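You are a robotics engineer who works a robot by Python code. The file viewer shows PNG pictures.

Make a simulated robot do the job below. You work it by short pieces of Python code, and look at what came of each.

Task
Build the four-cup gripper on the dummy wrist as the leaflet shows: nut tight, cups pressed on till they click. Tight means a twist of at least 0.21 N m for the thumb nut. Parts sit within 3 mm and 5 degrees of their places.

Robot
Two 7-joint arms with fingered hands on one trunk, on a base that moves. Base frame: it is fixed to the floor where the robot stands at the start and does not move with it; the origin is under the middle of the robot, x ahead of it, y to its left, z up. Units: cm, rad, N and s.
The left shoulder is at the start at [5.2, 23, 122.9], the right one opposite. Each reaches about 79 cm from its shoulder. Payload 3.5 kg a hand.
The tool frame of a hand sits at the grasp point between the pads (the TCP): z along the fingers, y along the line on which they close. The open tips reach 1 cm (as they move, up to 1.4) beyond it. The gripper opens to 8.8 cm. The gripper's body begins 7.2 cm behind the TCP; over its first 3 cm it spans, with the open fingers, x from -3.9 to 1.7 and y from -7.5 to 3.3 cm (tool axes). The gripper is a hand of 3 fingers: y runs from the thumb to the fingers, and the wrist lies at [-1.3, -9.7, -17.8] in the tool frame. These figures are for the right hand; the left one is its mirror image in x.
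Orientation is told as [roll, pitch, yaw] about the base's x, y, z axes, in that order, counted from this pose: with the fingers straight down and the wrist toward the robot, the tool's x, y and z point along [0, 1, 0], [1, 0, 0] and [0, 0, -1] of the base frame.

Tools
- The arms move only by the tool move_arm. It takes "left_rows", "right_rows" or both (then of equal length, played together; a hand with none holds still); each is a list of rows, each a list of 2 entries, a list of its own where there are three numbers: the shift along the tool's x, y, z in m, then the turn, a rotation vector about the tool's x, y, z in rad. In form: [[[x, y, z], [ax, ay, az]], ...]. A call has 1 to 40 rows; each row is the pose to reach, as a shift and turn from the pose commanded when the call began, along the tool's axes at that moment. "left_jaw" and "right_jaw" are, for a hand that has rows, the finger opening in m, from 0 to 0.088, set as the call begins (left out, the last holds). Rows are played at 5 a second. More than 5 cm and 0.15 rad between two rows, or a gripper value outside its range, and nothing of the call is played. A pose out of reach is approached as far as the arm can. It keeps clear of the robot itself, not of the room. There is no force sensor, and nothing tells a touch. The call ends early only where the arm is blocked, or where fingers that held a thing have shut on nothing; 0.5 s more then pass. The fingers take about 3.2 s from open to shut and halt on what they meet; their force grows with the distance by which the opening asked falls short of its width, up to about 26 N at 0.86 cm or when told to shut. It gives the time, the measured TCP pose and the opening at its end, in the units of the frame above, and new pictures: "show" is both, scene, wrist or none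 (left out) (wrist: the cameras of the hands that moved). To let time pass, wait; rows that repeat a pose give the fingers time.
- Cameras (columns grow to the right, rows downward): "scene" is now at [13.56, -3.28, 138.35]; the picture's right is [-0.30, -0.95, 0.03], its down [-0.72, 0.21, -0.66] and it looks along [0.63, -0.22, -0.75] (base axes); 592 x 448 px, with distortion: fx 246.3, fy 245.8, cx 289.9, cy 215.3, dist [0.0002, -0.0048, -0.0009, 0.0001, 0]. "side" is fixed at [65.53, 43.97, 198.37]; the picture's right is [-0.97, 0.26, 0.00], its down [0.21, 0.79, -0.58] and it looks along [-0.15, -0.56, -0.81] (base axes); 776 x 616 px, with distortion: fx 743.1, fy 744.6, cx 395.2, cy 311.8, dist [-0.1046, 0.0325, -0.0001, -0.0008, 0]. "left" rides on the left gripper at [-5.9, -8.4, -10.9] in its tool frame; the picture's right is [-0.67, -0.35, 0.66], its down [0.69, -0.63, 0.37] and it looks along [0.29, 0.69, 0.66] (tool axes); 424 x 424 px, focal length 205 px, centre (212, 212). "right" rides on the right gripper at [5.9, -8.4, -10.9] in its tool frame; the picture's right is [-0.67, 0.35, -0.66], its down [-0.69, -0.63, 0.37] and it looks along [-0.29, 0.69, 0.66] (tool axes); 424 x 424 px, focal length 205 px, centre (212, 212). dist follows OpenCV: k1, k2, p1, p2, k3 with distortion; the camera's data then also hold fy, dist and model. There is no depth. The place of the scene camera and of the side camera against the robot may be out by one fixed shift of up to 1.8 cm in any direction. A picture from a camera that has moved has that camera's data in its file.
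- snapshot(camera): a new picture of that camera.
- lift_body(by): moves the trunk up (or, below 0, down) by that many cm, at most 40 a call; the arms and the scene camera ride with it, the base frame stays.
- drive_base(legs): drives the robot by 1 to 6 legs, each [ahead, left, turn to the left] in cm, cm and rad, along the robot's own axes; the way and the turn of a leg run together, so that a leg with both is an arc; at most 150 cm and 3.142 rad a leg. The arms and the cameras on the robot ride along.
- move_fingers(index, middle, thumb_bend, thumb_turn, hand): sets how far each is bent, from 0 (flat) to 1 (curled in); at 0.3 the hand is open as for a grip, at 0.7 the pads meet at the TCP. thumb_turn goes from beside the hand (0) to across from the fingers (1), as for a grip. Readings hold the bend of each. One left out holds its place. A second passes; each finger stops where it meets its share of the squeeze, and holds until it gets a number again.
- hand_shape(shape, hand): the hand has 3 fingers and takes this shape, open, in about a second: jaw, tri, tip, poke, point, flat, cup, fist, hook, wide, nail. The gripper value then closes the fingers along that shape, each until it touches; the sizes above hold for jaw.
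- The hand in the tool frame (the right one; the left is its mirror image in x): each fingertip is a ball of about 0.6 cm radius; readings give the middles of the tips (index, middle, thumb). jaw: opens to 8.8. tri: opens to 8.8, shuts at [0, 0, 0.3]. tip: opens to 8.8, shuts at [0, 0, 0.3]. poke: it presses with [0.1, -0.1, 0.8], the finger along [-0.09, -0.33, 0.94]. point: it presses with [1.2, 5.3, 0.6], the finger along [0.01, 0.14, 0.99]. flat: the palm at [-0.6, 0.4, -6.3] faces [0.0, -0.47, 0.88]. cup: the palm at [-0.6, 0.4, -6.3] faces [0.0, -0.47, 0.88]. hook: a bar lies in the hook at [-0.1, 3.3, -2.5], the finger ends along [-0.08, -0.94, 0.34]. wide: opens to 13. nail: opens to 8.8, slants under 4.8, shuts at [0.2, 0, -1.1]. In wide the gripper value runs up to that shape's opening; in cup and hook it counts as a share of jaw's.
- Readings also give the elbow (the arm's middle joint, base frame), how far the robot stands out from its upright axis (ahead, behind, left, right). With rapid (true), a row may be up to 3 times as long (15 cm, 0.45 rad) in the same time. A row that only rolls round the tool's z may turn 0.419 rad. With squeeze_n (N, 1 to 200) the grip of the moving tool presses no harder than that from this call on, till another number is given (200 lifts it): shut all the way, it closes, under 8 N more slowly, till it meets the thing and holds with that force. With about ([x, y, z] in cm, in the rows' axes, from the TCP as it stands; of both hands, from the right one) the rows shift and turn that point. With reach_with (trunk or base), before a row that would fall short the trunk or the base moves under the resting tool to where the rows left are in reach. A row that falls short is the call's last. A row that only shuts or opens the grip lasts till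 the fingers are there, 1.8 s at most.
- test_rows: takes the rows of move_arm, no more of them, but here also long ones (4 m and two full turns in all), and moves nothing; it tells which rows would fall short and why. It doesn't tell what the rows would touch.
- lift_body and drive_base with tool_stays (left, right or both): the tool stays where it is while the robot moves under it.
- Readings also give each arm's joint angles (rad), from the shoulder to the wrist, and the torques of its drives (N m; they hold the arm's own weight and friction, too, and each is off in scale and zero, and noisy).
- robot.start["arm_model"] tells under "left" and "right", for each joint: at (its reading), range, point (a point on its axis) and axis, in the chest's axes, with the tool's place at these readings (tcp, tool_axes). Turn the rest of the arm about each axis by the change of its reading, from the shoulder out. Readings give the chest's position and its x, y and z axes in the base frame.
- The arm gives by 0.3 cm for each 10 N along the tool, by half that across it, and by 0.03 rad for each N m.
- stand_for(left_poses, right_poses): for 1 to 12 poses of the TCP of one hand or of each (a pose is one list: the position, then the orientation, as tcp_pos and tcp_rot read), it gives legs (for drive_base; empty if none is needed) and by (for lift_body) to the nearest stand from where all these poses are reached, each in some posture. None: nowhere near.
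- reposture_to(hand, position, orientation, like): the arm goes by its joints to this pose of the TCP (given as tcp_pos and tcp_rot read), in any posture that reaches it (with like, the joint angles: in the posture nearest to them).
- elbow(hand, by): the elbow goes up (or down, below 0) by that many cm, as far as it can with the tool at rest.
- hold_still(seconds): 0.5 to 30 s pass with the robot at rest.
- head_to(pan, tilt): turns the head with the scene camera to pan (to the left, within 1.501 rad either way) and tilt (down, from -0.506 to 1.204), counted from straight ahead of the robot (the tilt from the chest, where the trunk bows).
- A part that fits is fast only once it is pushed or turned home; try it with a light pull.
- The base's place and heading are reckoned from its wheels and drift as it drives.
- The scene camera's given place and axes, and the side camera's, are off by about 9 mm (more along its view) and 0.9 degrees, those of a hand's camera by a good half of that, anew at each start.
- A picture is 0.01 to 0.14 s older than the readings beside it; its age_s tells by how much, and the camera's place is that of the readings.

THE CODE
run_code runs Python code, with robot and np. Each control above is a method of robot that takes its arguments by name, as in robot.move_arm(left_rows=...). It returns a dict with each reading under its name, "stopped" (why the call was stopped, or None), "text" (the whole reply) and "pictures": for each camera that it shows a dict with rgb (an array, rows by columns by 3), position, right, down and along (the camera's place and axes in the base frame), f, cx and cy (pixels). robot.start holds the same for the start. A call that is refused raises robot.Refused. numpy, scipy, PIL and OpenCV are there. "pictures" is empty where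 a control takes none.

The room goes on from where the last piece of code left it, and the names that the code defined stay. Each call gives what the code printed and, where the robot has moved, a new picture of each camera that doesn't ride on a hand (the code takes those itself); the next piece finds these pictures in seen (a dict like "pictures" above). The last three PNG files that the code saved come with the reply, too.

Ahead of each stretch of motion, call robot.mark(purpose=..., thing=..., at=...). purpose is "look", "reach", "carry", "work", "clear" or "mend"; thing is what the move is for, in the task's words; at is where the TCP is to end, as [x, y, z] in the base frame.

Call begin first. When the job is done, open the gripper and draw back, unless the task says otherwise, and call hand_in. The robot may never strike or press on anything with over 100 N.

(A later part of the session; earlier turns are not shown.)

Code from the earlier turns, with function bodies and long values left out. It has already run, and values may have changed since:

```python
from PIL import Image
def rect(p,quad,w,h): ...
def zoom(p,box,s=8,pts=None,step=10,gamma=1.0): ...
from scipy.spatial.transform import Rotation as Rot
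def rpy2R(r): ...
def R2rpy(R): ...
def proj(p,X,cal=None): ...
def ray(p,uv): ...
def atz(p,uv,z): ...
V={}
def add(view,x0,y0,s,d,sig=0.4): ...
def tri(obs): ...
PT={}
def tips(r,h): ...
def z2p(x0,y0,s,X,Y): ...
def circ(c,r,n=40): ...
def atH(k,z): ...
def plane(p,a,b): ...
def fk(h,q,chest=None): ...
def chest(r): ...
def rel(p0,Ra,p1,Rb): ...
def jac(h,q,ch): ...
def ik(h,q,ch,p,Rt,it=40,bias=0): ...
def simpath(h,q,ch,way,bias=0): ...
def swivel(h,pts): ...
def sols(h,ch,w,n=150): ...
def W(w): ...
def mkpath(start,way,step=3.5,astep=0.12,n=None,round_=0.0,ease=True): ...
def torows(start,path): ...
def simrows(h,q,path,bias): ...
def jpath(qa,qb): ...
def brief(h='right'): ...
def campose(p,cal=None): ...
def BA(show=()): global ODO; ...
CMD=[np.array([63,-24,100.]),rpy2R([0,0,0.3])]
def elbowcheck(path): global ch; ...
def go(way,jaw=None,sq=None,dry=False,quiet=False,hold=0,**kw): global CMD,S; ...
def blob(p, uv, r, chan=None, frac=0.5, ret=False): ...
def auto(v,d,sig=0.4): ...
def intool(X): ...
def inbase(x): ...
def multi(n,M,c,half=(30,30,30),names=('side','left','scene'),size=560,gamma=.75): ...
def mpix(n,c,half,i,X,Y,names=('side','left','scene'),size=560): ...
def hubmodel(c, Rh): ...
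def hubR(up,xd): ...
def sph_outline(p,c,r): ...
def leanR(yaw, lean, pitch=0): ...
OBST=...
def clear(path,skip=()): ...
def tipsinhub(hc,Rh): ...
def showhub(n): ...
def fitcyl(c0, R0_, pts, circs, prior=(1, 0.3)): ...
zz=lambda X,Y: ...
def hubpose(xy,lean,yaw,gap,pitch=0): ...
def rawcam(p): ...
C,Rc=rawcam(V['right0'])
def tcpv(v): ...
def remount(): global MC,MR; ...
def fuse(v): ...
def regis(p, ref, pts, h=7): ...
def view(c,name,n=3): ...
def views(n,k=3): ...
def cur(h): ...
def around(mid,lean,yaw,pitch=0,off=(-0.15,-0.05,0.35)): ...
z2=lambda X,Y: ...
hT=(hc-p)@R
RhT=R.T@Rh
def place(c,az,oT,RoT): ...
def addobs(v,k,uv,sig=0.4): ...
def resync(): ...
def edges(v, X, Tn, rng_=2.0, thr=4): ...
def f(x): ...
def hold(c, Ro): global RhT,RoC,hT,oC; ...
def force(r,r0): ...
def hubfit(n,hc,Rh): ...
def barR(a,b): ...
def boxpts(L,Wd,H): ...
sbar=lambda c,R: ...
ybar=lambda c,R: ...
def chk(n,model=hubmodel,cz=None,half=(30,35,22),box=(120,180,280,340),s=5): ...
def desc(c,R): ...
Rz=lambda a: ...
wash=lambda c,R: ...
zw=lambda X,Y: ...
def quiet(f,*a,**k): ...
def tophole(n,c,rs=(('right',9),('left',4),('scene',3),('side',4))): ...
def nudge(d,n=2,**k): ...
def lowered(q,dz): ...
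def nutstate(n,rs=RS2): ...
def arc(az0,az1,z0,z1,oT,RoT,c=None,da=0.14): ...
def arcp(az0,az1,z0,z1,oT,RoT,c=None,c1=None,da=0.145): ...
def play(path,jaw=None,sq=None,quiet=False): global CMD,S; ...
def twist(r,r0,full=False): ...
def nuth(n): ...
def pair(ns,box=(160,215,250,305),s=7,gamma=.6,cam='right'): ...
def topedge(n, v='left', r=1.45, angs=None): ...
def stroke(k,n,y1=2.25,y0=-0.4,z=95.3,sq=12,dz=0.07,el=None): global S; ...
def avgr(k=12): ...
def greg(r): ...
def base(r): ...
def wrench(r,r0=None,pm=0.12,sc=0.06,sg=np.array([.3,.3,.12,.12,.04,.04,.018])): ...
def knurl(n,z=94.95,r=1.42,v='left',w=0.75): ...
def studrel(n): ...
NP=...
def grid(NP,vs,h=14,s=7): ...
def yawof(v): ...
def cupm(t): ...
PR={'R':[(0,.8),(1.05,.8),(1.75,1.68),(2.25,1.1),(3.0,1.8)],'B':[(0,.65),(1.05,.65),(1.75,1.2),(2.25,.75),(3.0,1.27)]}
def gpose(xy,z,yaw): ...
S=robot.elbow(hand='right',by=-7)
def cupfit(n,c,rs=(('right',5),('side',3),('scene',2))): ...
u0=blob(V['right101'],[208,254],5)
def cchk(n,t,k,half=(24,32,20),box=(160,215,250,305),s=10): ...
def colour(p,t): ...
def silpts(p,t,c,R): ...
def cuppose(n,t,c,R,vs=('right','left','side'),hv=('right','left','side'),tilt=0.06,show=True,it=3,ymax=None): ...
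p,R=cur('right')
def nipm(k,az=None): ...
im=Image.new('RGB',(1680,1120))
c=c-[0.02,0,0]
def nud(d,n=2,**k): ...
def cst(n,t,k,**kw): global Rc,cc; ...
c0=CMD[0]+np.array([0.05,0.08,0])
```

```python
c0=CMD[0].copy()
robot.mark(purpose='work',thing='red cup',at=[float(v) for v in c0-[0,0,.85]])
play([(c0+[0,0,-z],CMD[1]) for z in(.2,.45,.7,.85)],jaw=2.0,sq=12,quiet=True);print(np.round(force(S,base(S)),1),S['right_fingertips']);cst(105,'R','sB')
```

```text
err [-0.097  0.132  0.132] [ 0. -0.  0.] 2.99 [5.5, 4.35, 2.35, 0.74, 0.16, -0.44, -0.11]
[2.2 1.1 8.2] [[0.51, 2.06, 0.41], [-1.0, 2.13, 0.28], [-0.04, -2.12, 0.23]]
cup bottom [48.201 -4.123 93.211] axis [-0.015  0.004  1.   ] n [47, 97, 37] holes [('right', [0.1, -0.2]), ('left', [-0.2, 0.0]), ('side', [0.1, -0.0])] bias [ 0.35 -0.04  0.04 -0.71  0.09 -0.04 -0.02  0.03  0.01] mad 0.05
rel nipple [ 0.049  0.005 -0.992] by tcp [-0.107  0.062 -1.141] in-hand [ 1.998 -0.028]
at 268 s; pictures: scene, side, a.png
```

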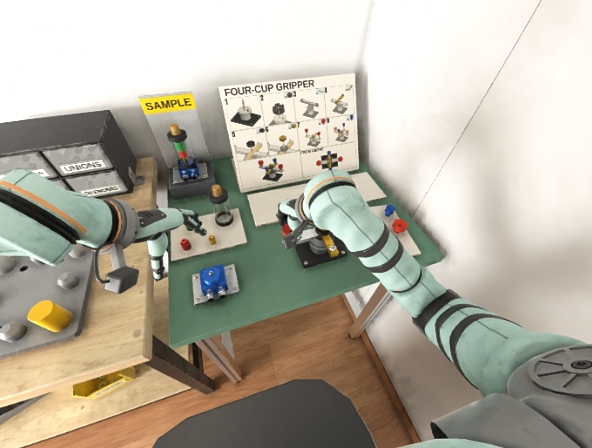

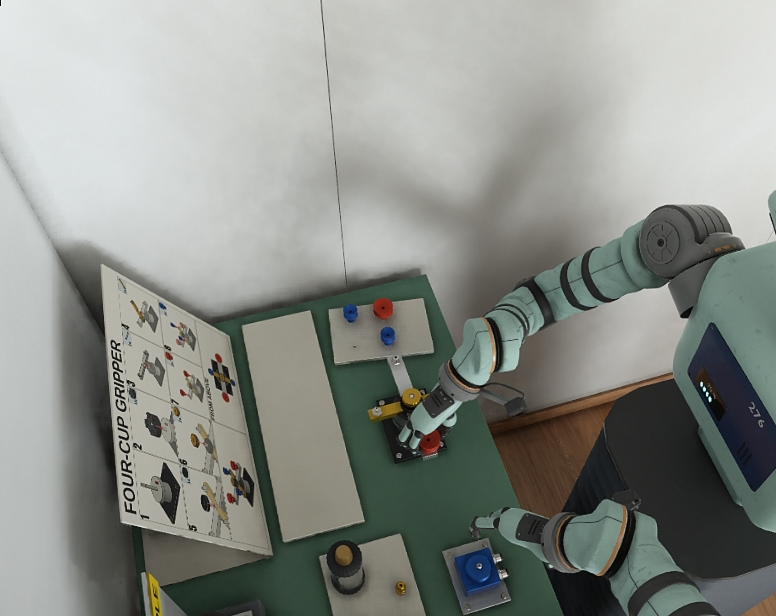

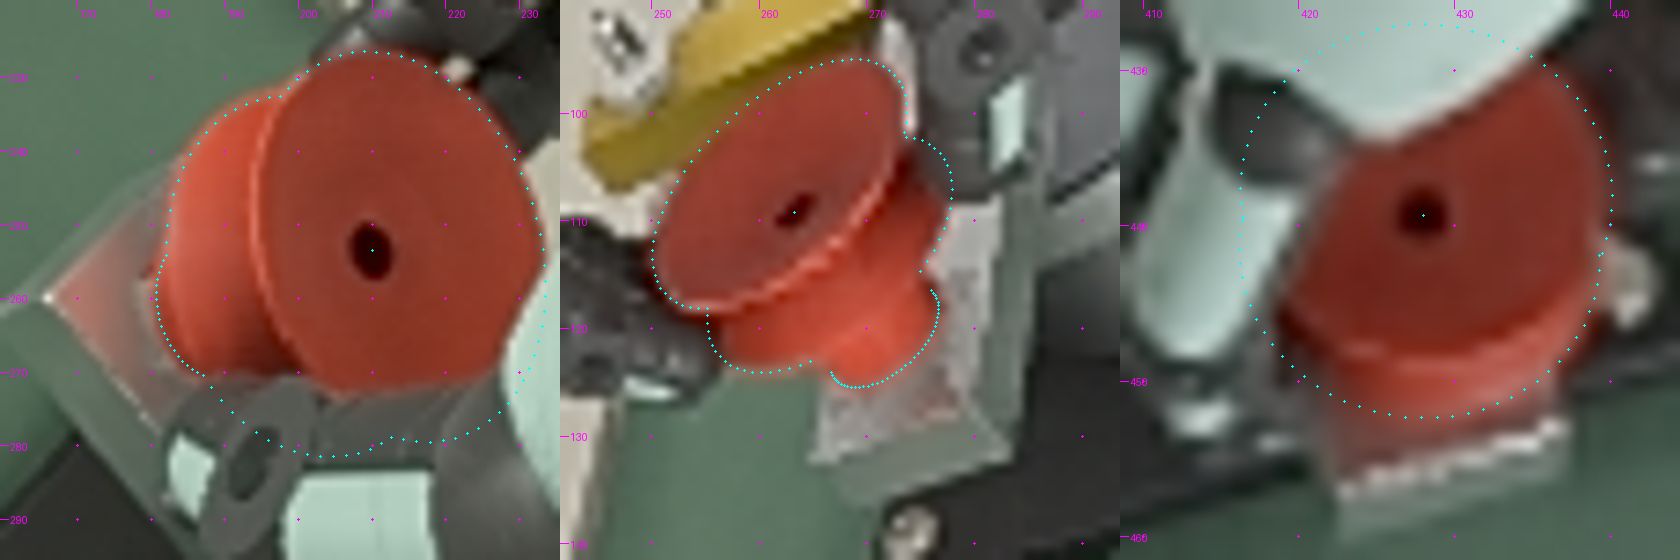

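```python
c0=CMD[0].copy()
robot.mark(purpose='work',thing='red cup',at=[float(v) for v in c0+[0,0,.65]])
play([(c0+[0,0,z],CMD[1]) for z in(.25,.5,.65)],quiet=True);print(np.round(force(S,base(S)),1),S['right_fingertips']);cst(106,'R','sB')
pair((104,105,106),(245,88,295,143),11,.8,'left').save('b.png')
```

```text
err [ 0.023 -0.008 -0.048] [-0.     0.001  0.   ] 2.95 [9.11, 3.42, 3.89, 2.61, -0.3, 0.09, -0.01]
[-0.4 -0.1  0.6] [[0.56, 2.0, 0.34], [-0.87, 2.01, 0.29], [-0.03, -2.22, 0.17]]
cup bottom [48.14  -4.098 93.602] axis [ 0.004 -0.008  1.   ] n [60, 92, 39] holes [('right', [0.1, -0.1]), ('left', [-0.0, 0.1]), ('side', [0.1, 0.0])] bias [ 0.47 -0.05  0.1  -0.32  0.16 -0.04  0.04  0.06 -0.14] mad 0.05
rel nipple [-0.013  0.031 -0.602] by tcp [-0.098  0.032 -0.599] in-hand [0.521 0.375]
at 270 s; pictures: scene, side, a.png, b.png
```

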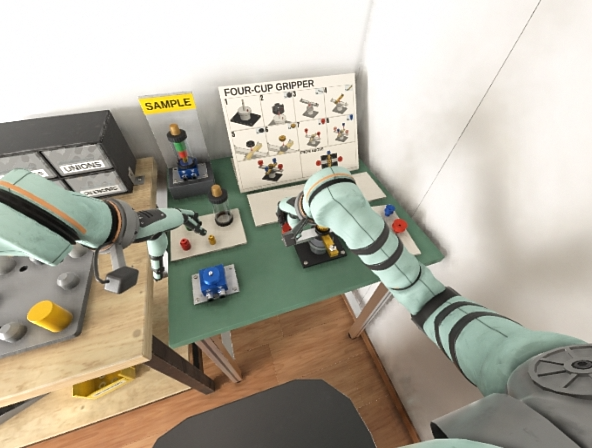

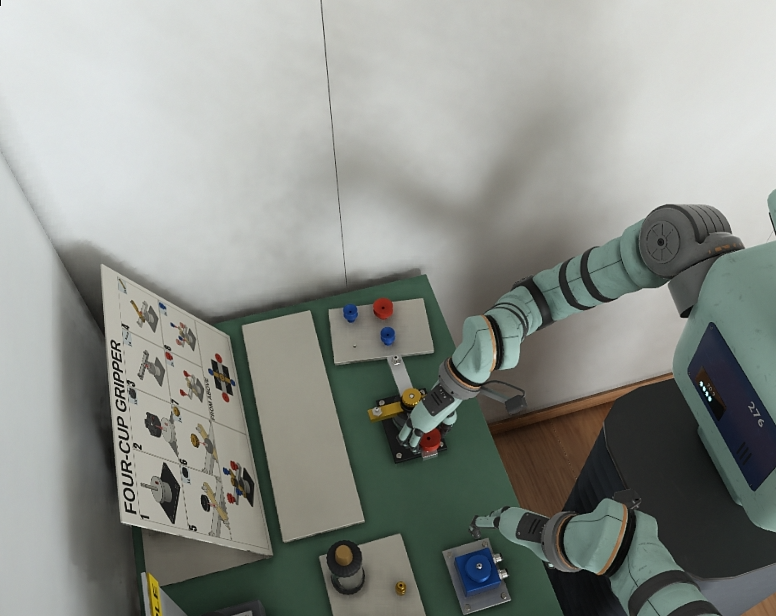

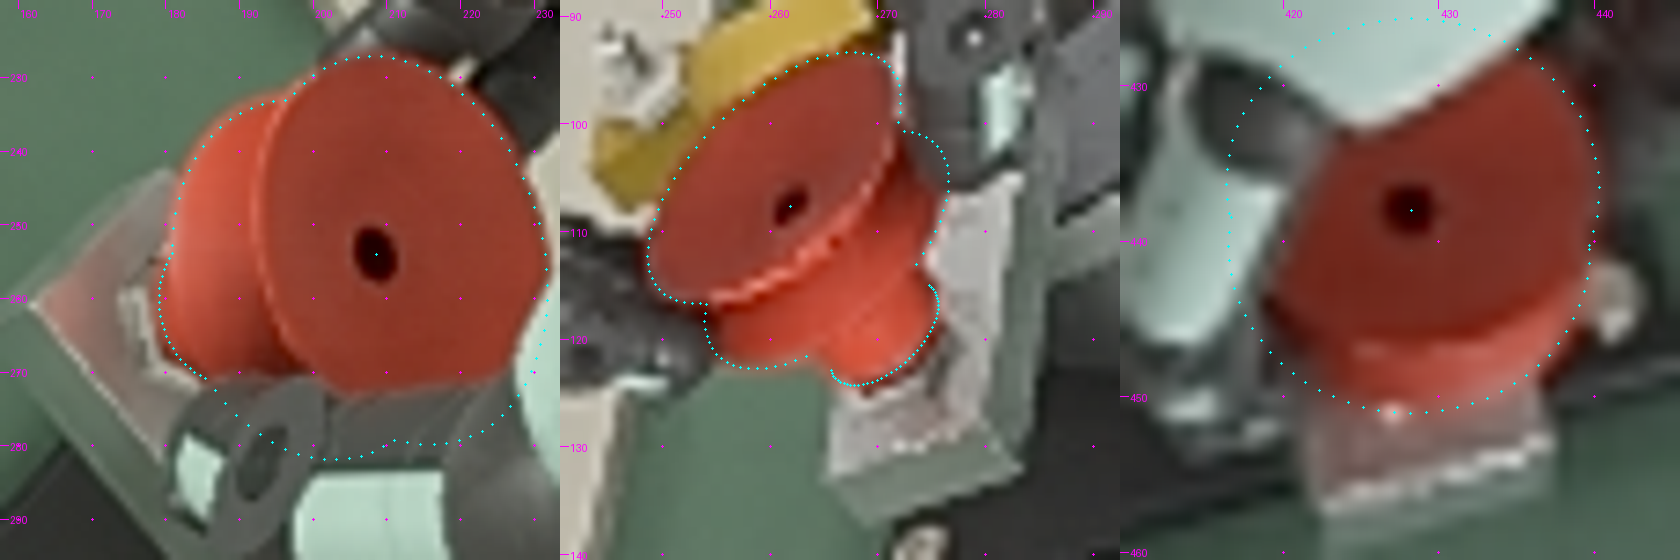

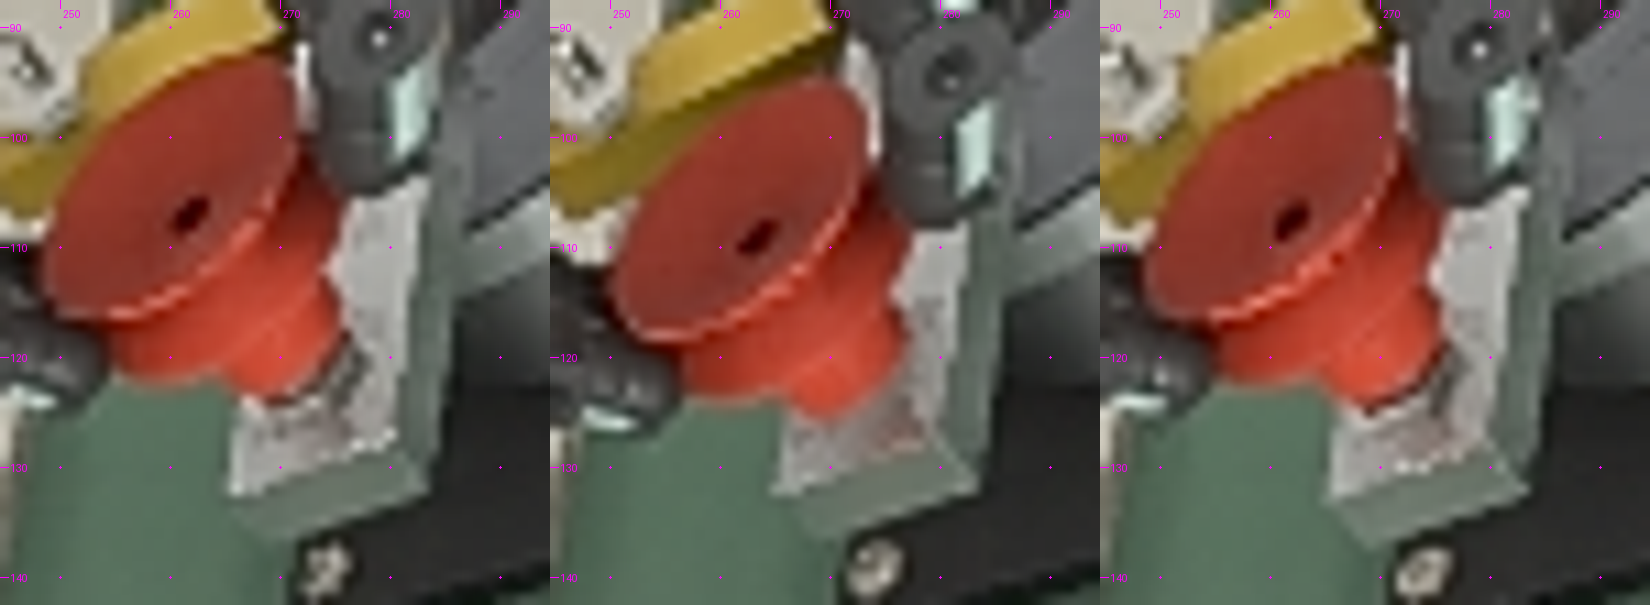

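```python
c0=CMD[0].copy()
robot.mark(purpose='work',thing='red cup',at=[float(v) for v in c0-[0,0,1.1]])
play([(c0+[0,0,-z],CMD[1]) for z in(.3,.6,.9,1.1)],jaw=2.0,sq=15,quiet=True);print(np.round(force(S,base(S)),1),S['right_fingertips']);cst(107,'R','sB')
pair((105,106,107),(245,88,295,143),11,.8,'left').save('b.png')
```

```text
err [0.103 0.072 0.482] [ 0.    -0.001  0.001] 2.98 [3.42, 4.8, 1.2, -1.23, 0.16, -0.53, -0.1]
[-1.   0.1 15.4] [[0.56, 2.0, 0.34], [-0.87, 2.01, 0.29], [-0.03, -2.22, 0.17]]
cup bottom [48.186 -4.137 93.184] axis [-0.009  0.003  1.   ] n [44, 95, 38] holes [('right', [0.1, -0.2]), ('left', [-0.1, -0.1]), ('side', [0.1, 0.0])] bias [ 0.35 -0.07  0.1  -0.45  0.02 -0.05 -0.    0.08 -0.03] mad 0.06
rel nipple [ 0.033 -0.008 -1.02 ] by tcp [-0.025  0.065 -1.264] in-hand [2.694 0.46 ]
at 271 s; pictures: scene, side, a.png, b.png
```

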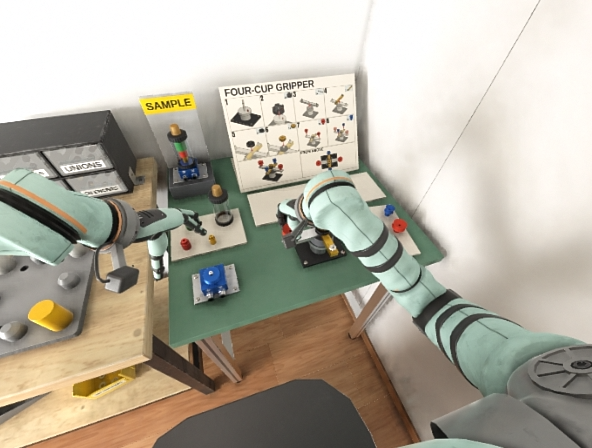

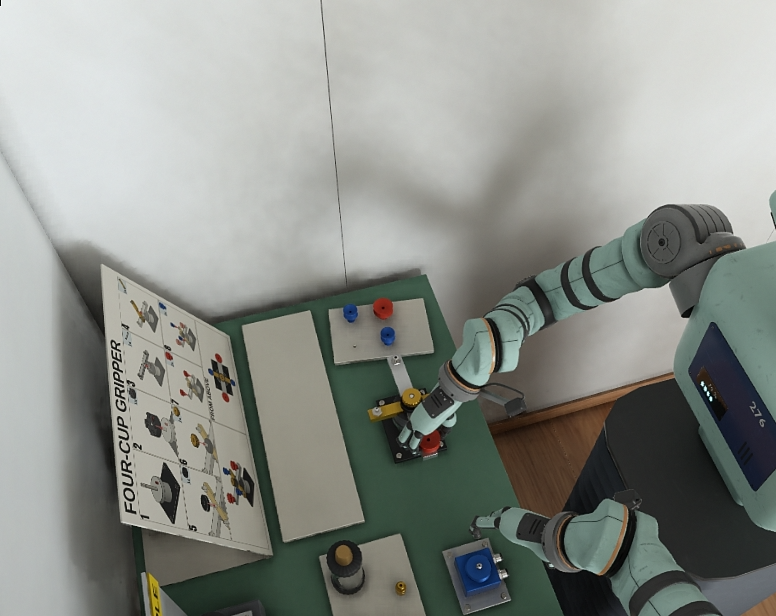

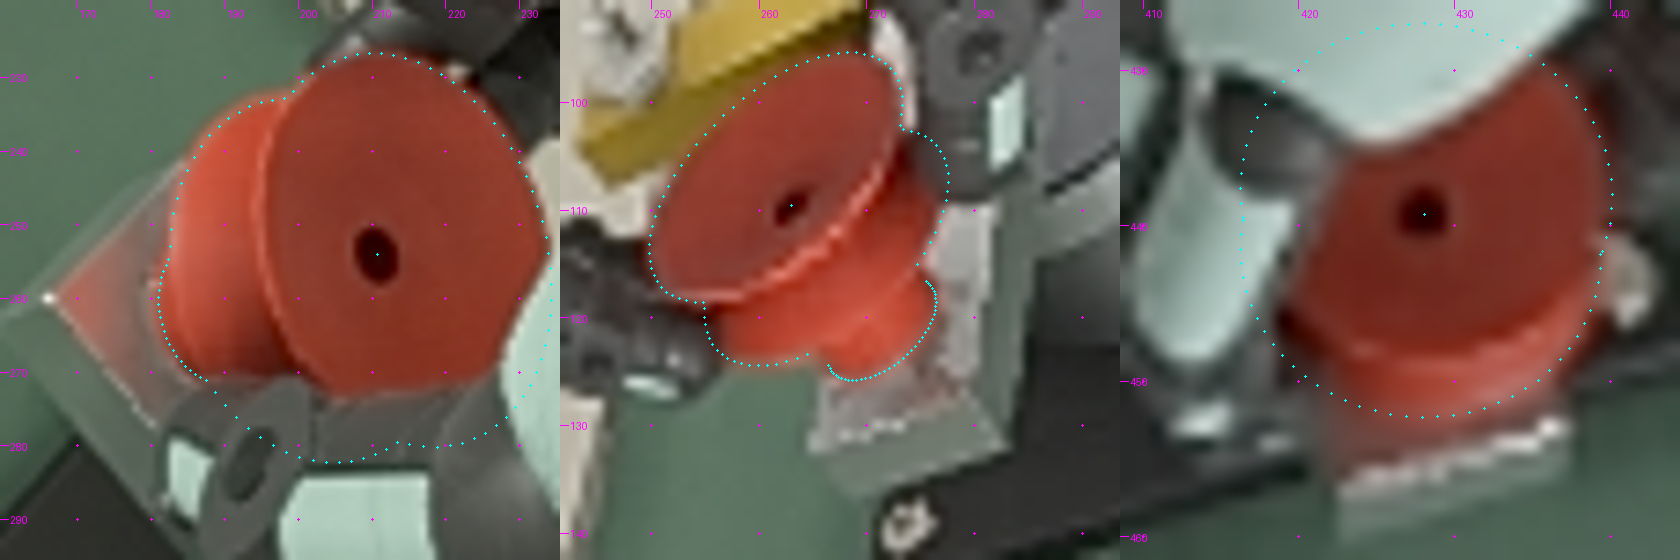

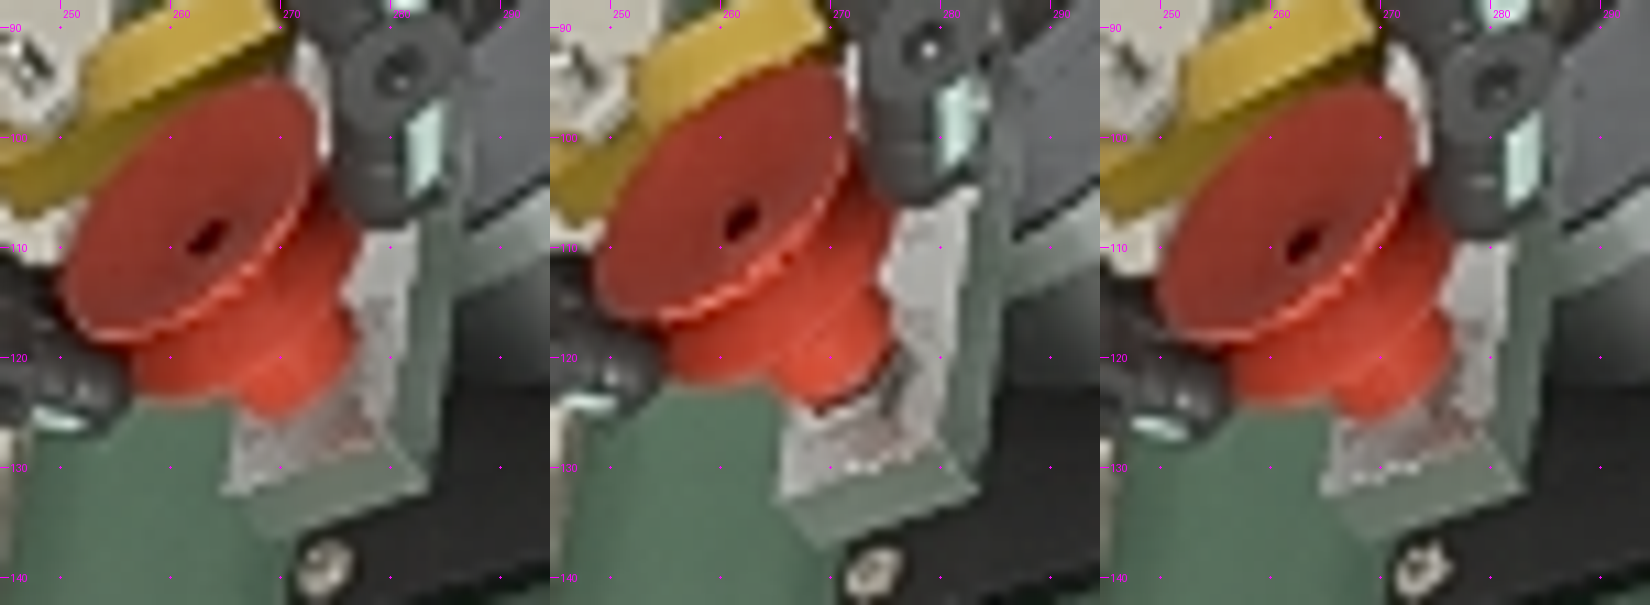

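```python
c0=CMD[0].copy();print(c0)
robot.mark(purpose='work',thing='red cup',at=[float(c0[0]),float(c0[1]),95.68])
play([(np.r_[c0[:2],z],CMD[1]) for z in(95.2,95.5,95.68)],quiet=True);print(np.round(force(S,base(S)),1),S['right_fingertips']);cst(108,'R','sB')
pair((106,107,108),(245,88,295,143),11,.8,'left').save('b.png')
```

```text
[48.017 -3.942 94.858]
  err [ 0.073  0.092 -0.17 ] [0.002 0.002 0.001] 2.87 [8.58, 4.03, 3.94, 3.88, 0.03, 0.01, 0.09]
[ 3.9  0.6 -2.4] [[0.47, 2.07, 0.29], [-1.03, 2.02, 0.38], [-0.03, -2.22, 0.17]]
cup bottom [48.168 -4.139 93.205] axis [-0.011  0.002  1.   ] n [43, 95, 36] holes [('right', [0.0, -0.1]), ('left', [-0.2, -0.0]), ('side', [0.1, -0.0])] bias [ 0.41  0.01  0.06 -0.34 -0.06 -0.01 -0.03 -0.02  0.08] mad 0.05
rel nipple [ 0.015 -0.011 -0.998] by tcp [-0.081  0.047 -1.059] in-hand [1.216 0.62 ]
at 272 s; pictures: scene, side, a.png, b.png
```

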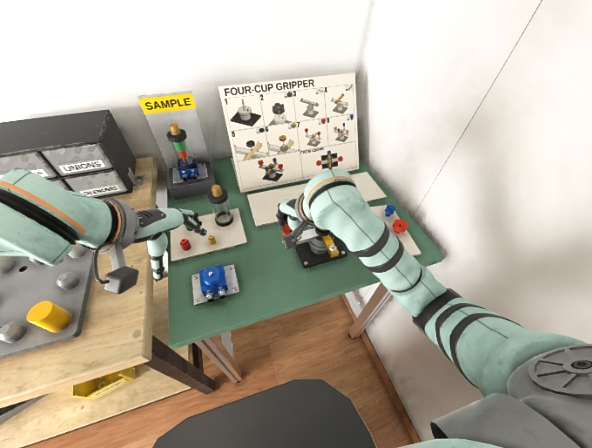

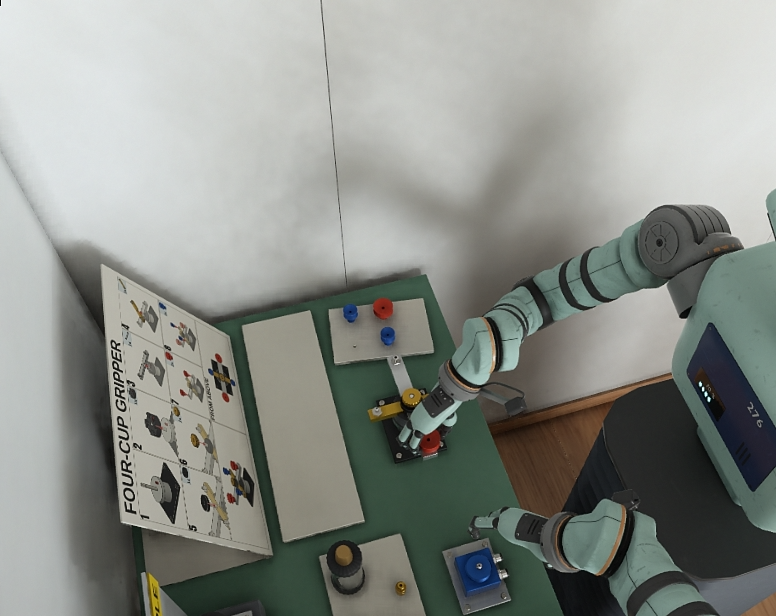

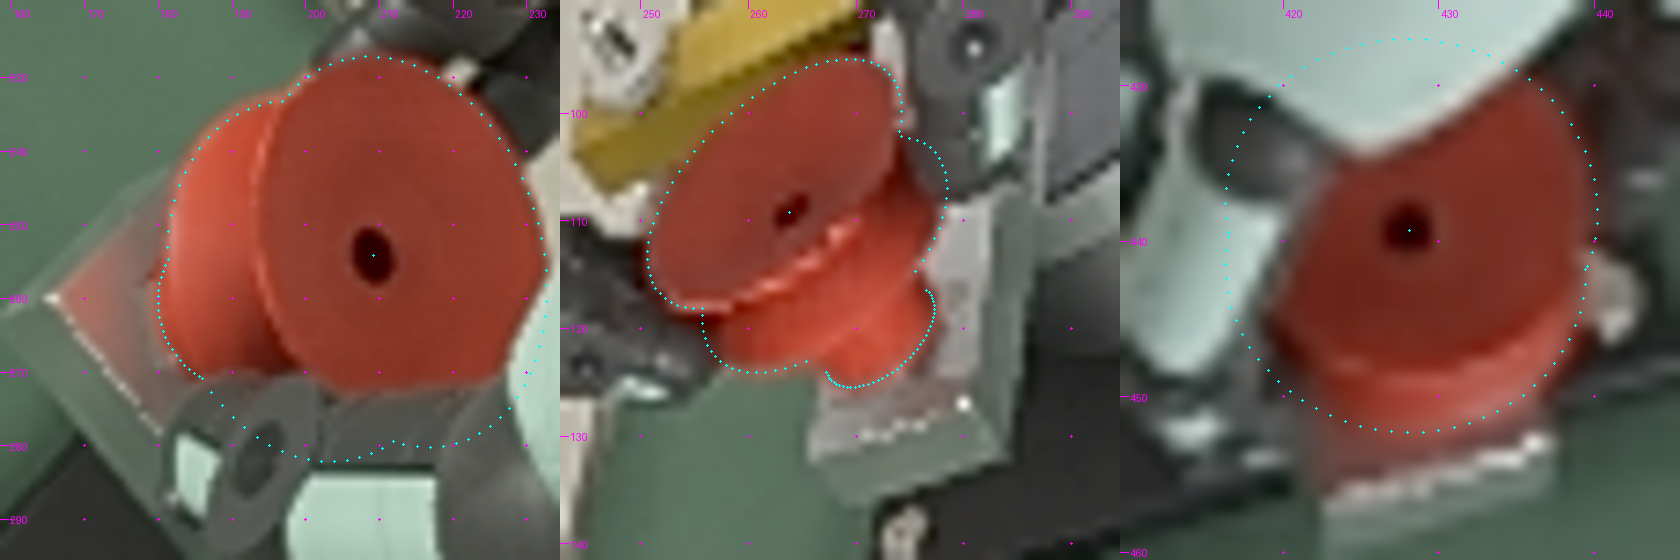

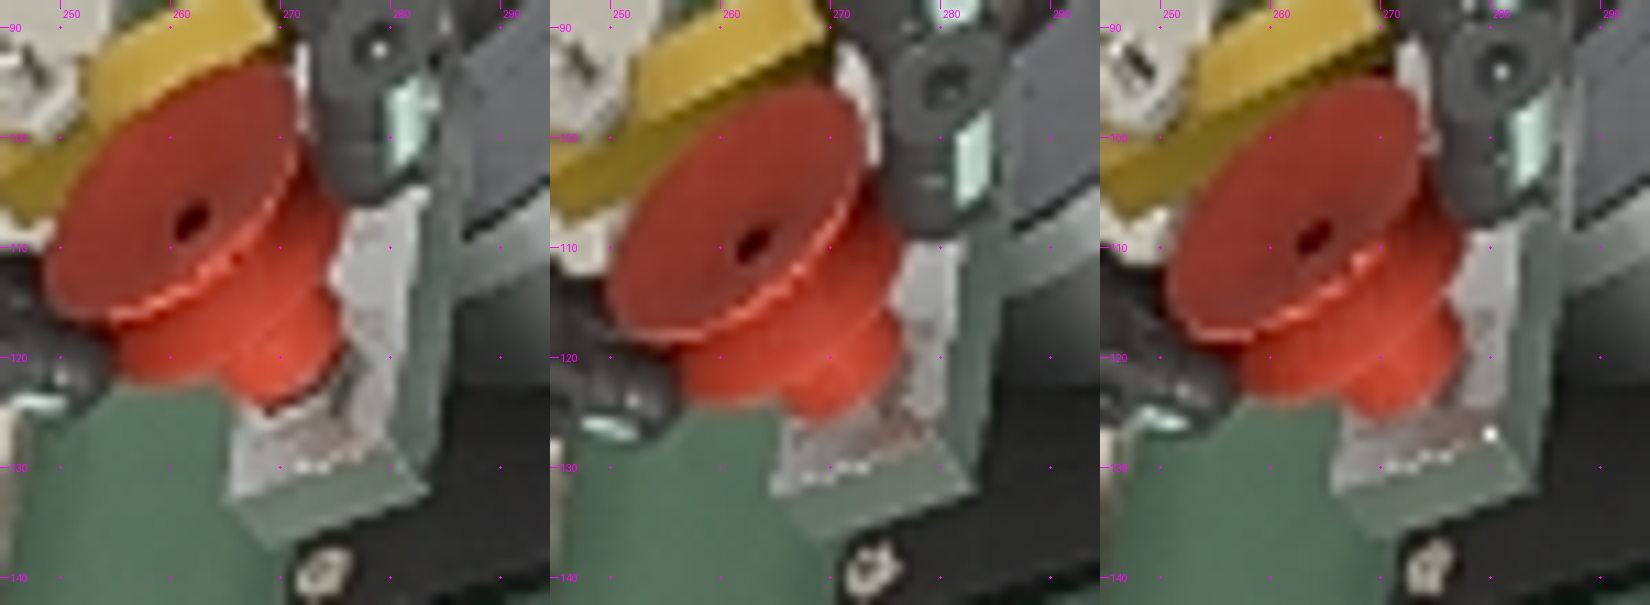

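```python
nud([0.13,0.02,0.13],n=2);cst(109,'R','sB')
pair((107,108,109),(245,88,295,143),11,.8,'left').save('b.png')
```

```text
err [ 0.013  0.052 -0.17 ] [0.002 0.003 0.001] 2.68 [10.51, 5.16, 6.06, 3.4, -1.21, -0.07, -0.01]
  F on hand [-3.7  2.  -4.2] tips [[0.51, 1.88, 0.44], [-0.89, 1.81, 0.33], [0.0, -2.11, 0.34]] cmd z 95.81 tcp [48.16, -3.87, 95.64]
cup bottom [48.174 -4.138 93.182] axis [-0.009  0.003  1.   ] n [42, 96, 39] holes [('right', [0.0, -0.1]), ('left', [-0.0, -0.0]), ('side', [0.1, 0.0])] bias [ 0.48 -0.01  0.09 -0.5  -0.41 -0.01 -0.02 -0.01 -0.  ] mad 0.05
rel nipple [ 0.021 -0.009 -1.021] by tcp [ 0.007  0.067 -0.945] in-hand [-0.667  1.506]
at 273 s; pictures: scene, side, a.png, b.png
```

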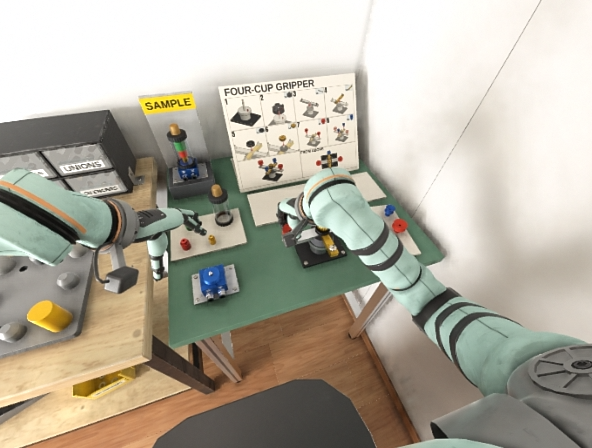

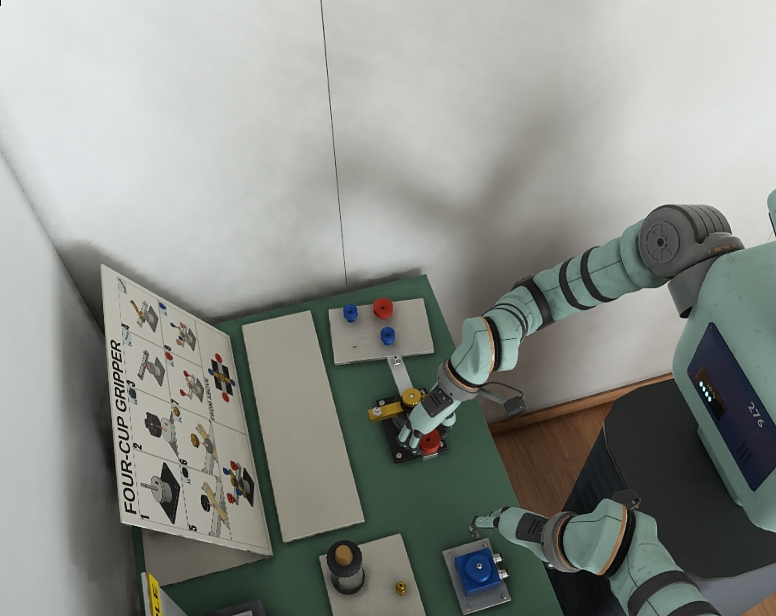

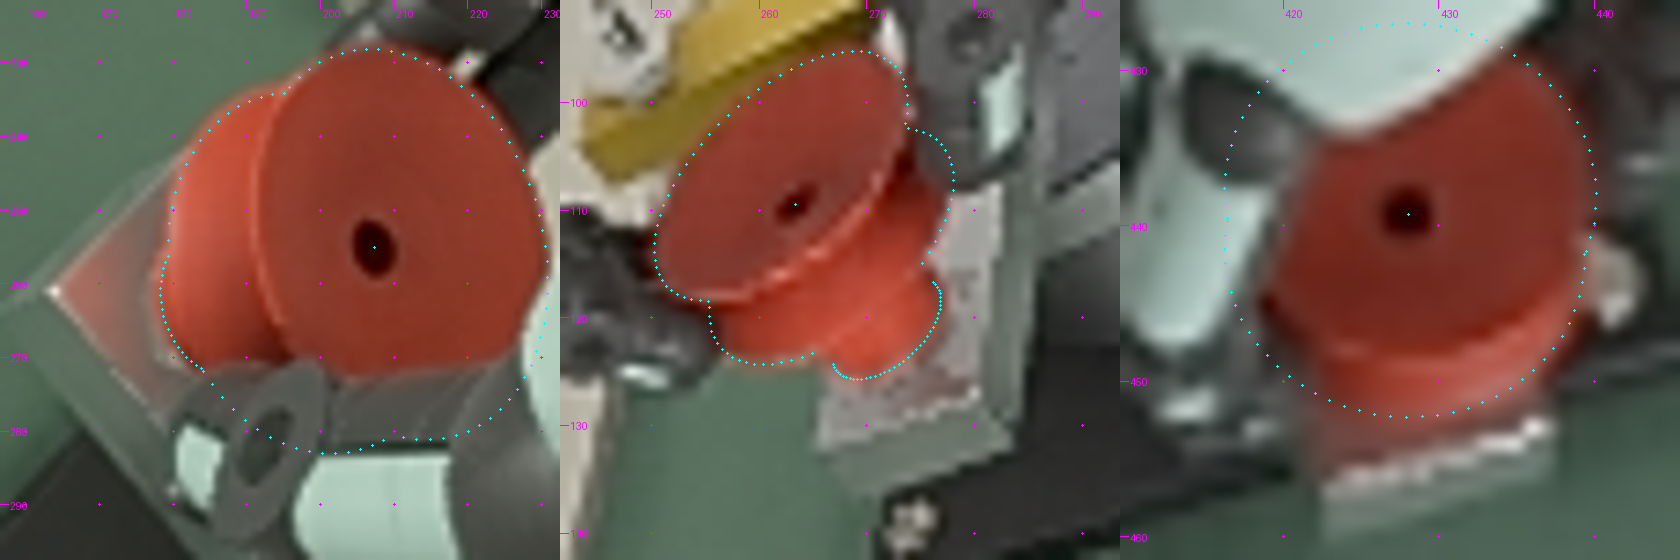

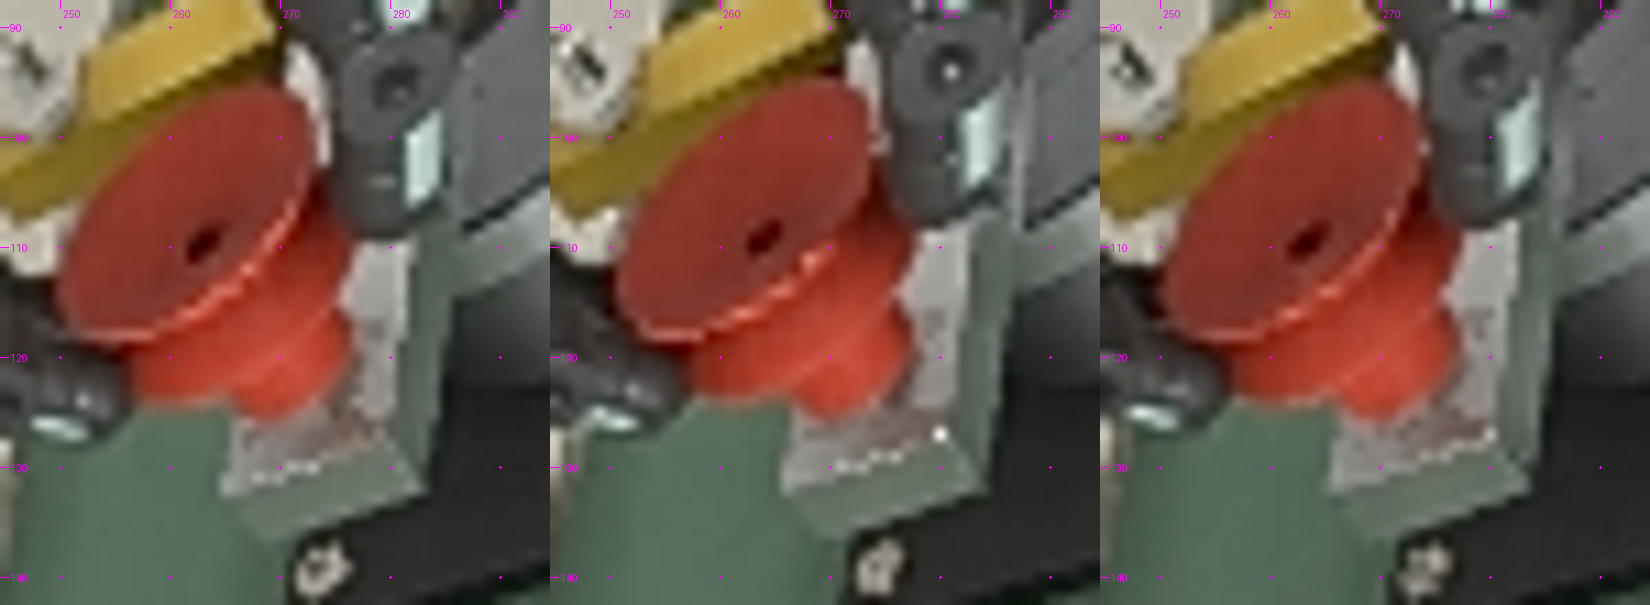

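```python
OBST.pop('R1');OBST['sB']=(*NP['sB'][:2],96.25,1.8)
Y=-0.7
g=gpose(PT['R2'],88.05,Y)
way=[(np.r_[CMD[0][:2],99.0],CMD[1]),gpose((47.6,-30),98.3,-0.55),gpose(PT['R2'],93.5,Y),gpose(PT['R2'],90.4,Y)]
pth=mkpath(tuple(CMD),way,round_=.7);clear(pth+[g]);print(np.round([p for p,R in pth[:4]],1));go(way,dry=True,round_=.7)
robot.mark(purpose='clear',thing='red cup',at=[float(v) for v in way[0][0]])
play([tuple(CMD)],jaw=4.9,quiet=True)
views(110,3);cuppose(110,'R',np.r_[NP['sB'][:2],93.2],np.eye(3),ymax=278)
robot.mark(purpose='reach',thing='red cup',at=[float(v) for v in g[0]])
go(way,round_=.7)
views(111,3)
h=cupfit(111,PT['R2'],(('right',5),));print('in tool',intool(h),intool(PT['R2']))
cuppose(111,'R',np.r_[NP['sB'][:2],93.2],np.eye(3),vs=('left','side','scene'),hv=('left','side','scene'))
M=cupm('R')(np.r_[PT['R2'][:2],85.72])
zoom(V['right111'],(140,180,280,320),7,proj(V['right111'],M),gamma=.8).save('b.png')
```

```text
{'tray': (3.4, 11), 'R2': (2.1, 11), 'B1': (2.9, 11), 'B2': (1.7, 9)}
[[ 48.1  -4.1  97.8]
 [ 48.1  -5.3  98.8]
 [ 48.1  -7.6  98.9]
 [ 48.  -10.4  98.8]]
elbow y min -32.5 (worst -42.3) wrist y -29.6 elbow z 96.9 swivel end 40 err 0.000 q [ 0.15  0.69  0.18  1.95  0.9  -1.93  1.38]
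14 every row is in reach
  err [ 0.053 -0.138  0.   ] [ 0.001  0.001 -0.001] 5.02 [8.6, 3.63, 4.0, 2.98, -0.3, 0.1, 0.01]
cup bottom [48.18  -4.133 93.189] axis [-0.008 -0.003  1.   ] n [54, 108, 50] holes [('right', [-0.0, -0.3]), ('left', [-0.1, 0.0]), ('side', [0.1, 0.0])] bias [ 0.23 -0.03  0.05  0.47  0.43 -0.03 -0.    0.11  0.08] mad 0.05
stopped None | t 277.5 pos [47.74, -35.03, 90.48] rot [-0.005, 0.002, -0.698] open 5.03 tips [[0.46, 3.0, 0.36], [-0.96, 3.0, 0.34], [0.01, -3.22, 0.27]]
  q [0.155, 0.691, 0.187, 1.962, 0.913, -1.946, 1.377] tau [5.81, 8.62, 4.71, 3.65, -0.36, 0.07, 0.04] elbow [13.05, -32.31, 97.29] chest [3.71, 11.13, 120.15] out [48.2, 25.1, 45.7, 51.3]
  !! right joints allow a turn about the tool's z of: [2.269, -5.236]
  err [ 0.081 -0.165  0.08 ] [-0.003  0.005  0.002] 5.03 
hole [ 47.52  -34.999  88.217] vs model [-0.01   0.019  0.   ] res [-0.  0.  0.] [185.677 262.085]
in tool [-0.029 -0.216  2.262] [-0.037 -0.196  2.262]
cup bottom [48.199 -4.142 93.21 ] axis [-0.015  0.011  1.   ] n [105, 73, 80] holes [('left', [-0.1, -0.0]), ('side', [0.1, 0.0]), ('scene', [-0.1, -0.0])] bias [ 0.02  0.13  0.02  0.04  0.01  0.02 -0.02 -0.07 -0.26] mad 0.03
at 277 s; pictures: scene, side, a.png, b.png
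```

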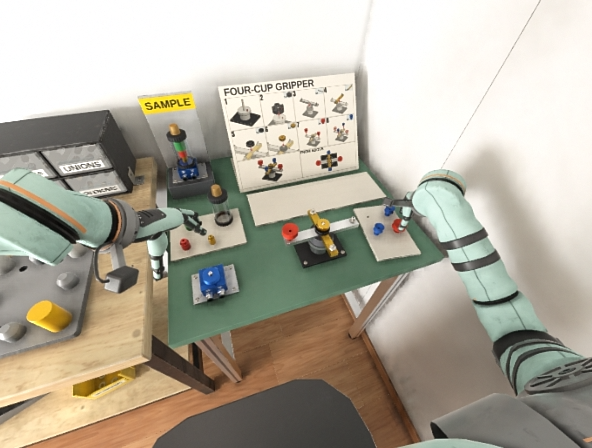

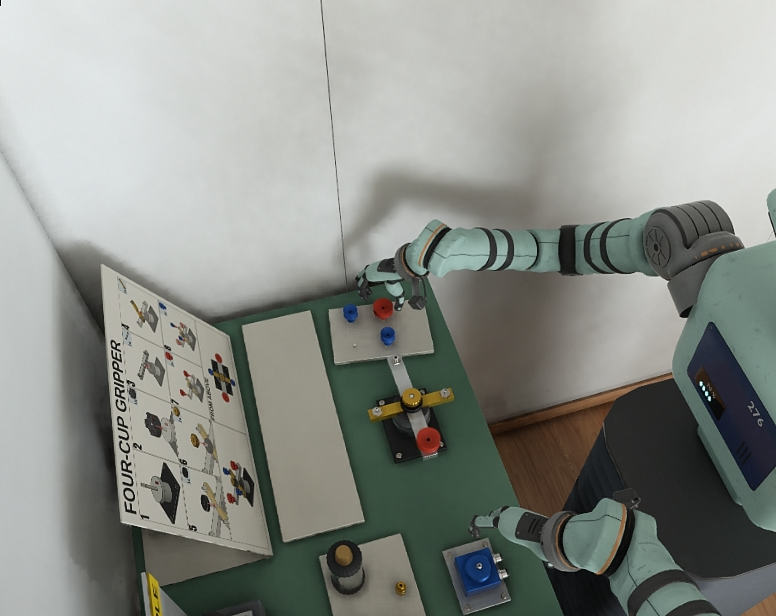

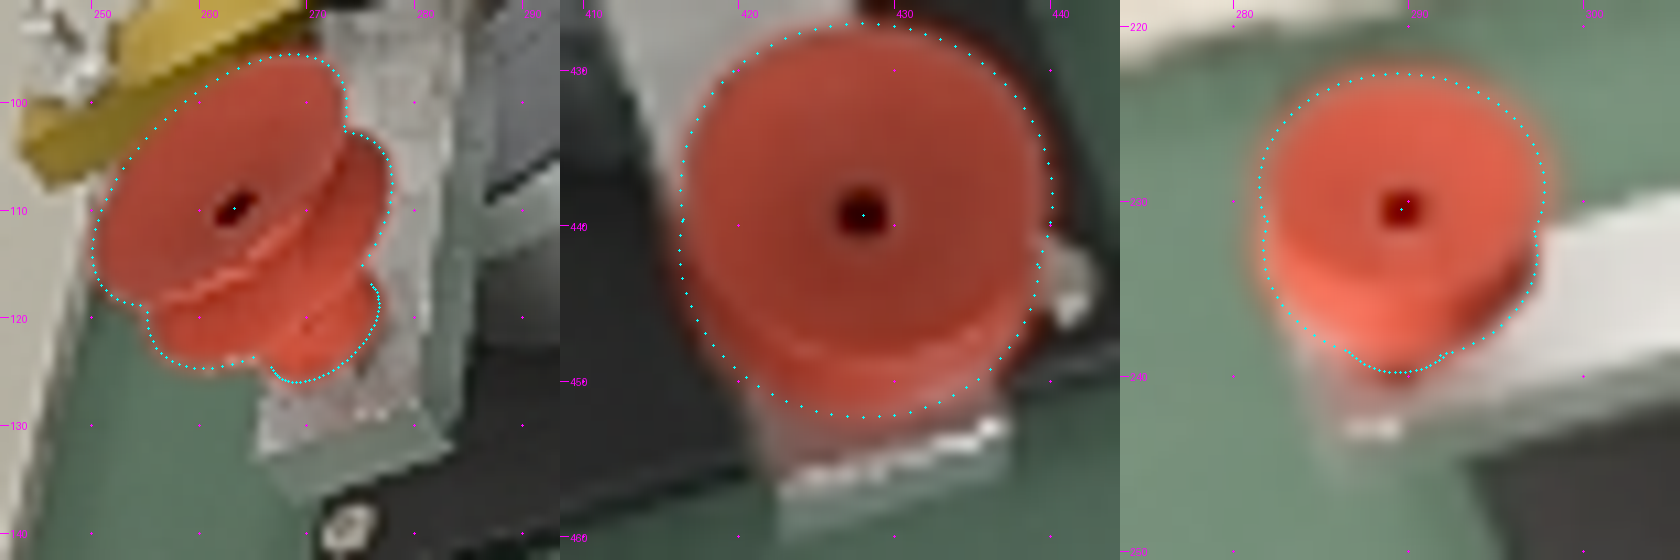

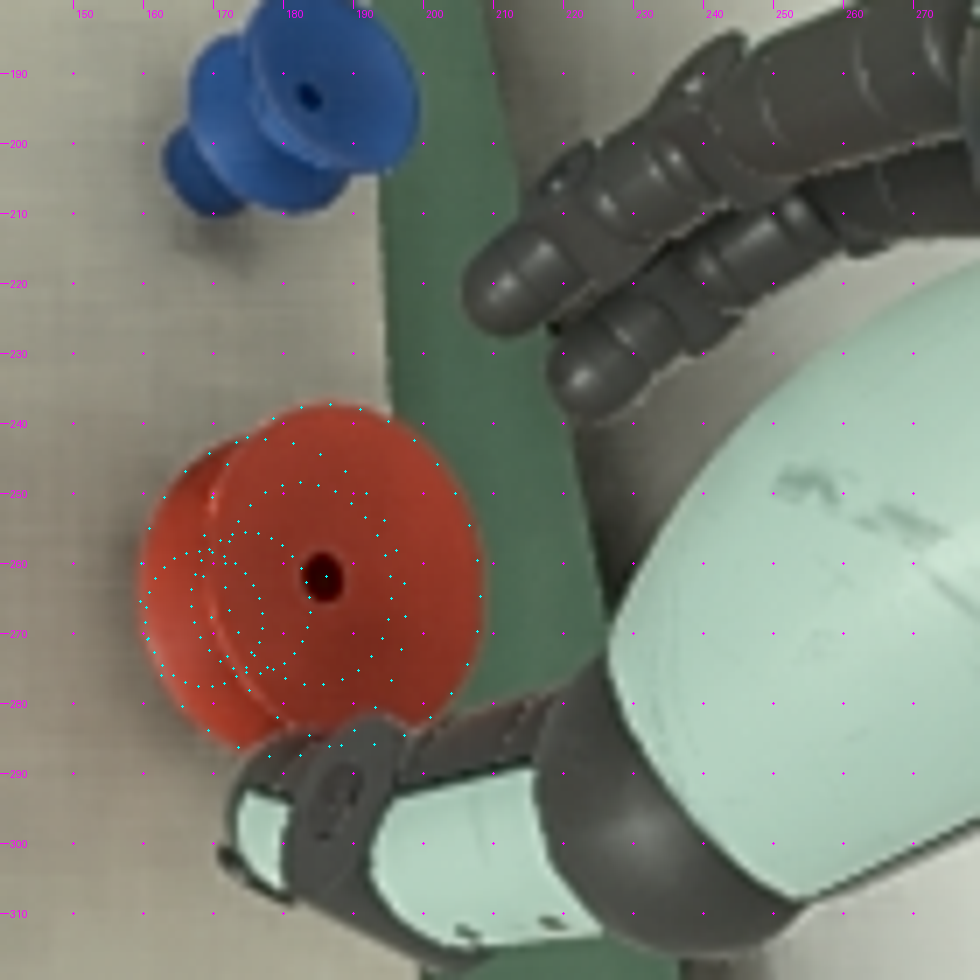

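```python
go([gpose(PT['R2'][:2]+[-0.06,0.08],88.02,Y)],n=3,quiet=True)
views(112,3);h=cupfit(112,PT['R2']-[0,0,.03],(('right',6),));e=intool(h);print('in tool',e,intool(PT['R2']),cur('right')[0])
d=np.array([e[0]+0.15,e[1]+0.02,0]);print(d)
if np.linalg.norm(d)<.35 and abs(cur('right')[0][2]-88.02)<.2:
    p1=(CMD[0]+CMD[1]@(0.7*d),CMD[1])
    play([p1]*5,jaw=2.2,sq=7,quiet=True);print(S['right_fingertips'],force(S,base(S)))
    views(113,3);h=cupfit(113,PT['R2']-[0,0,.03],(('right',6),('side',3)));print('in tool',intool(h),cur('right')[0])
    cuppose(113,'R',np.r_[PT['R2'][:2],85.72],np.eye(3))
```

```text
err [ 0.101 -0.105 -0.18 ] [-0.002  0.003  0.003] 5.03 [5.67, 8.95, 4.78, 3.87, -0.39, 0.08, 0.01]
hole [ 47.452 -35.007  88.187] vs model [-0.078  0.011  0.   ] res [ 0. -0.  0.] [209.955 255.788]
in tool [-0.273 -0.13  -0.288] [-0.232 -0.064 -0.318] [ 47.727 -34.882  87.897]
[-0.123 -0.11   0.   ]
  err [ 0.076 -0.109 -0.02 ] [-0.002  0.003  0.003] 2.93 [5.86, 8.8, 4.8, 3.63, -0.38, 0.07, 0.03]
[[0.54, 2.0, 0.35], [-0.99, 2.03, 0.25], [0.01, -2.29, 0.22]] [0.022 0.001 0.122]
hole [ 47.47  -35.103  88.208] vs model [-0.061 -0.085  0.022] res [-0.2  0.2 -0.6 -0.3  0.2] [209.929 254.723]
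in tool [-0.268 -0.041 -0.223] [ 47.673 -34.924  87.984]
cup bottom [ 47.452 -35.001  85.827] axis [-0.017  0.003  1.   ] n [58, 87, 92] holes [('right', [0.2, 0.0]), ('left', [-0.0, -0.1]), ('side', [-0.1, -0.1])] bias [ 0.16 -0.02 -0.05  0.54 -0.79  0.03 -0.01  0.05  0.11] mad 0.05
at 279 s; pictures: scene, side, a.png
```

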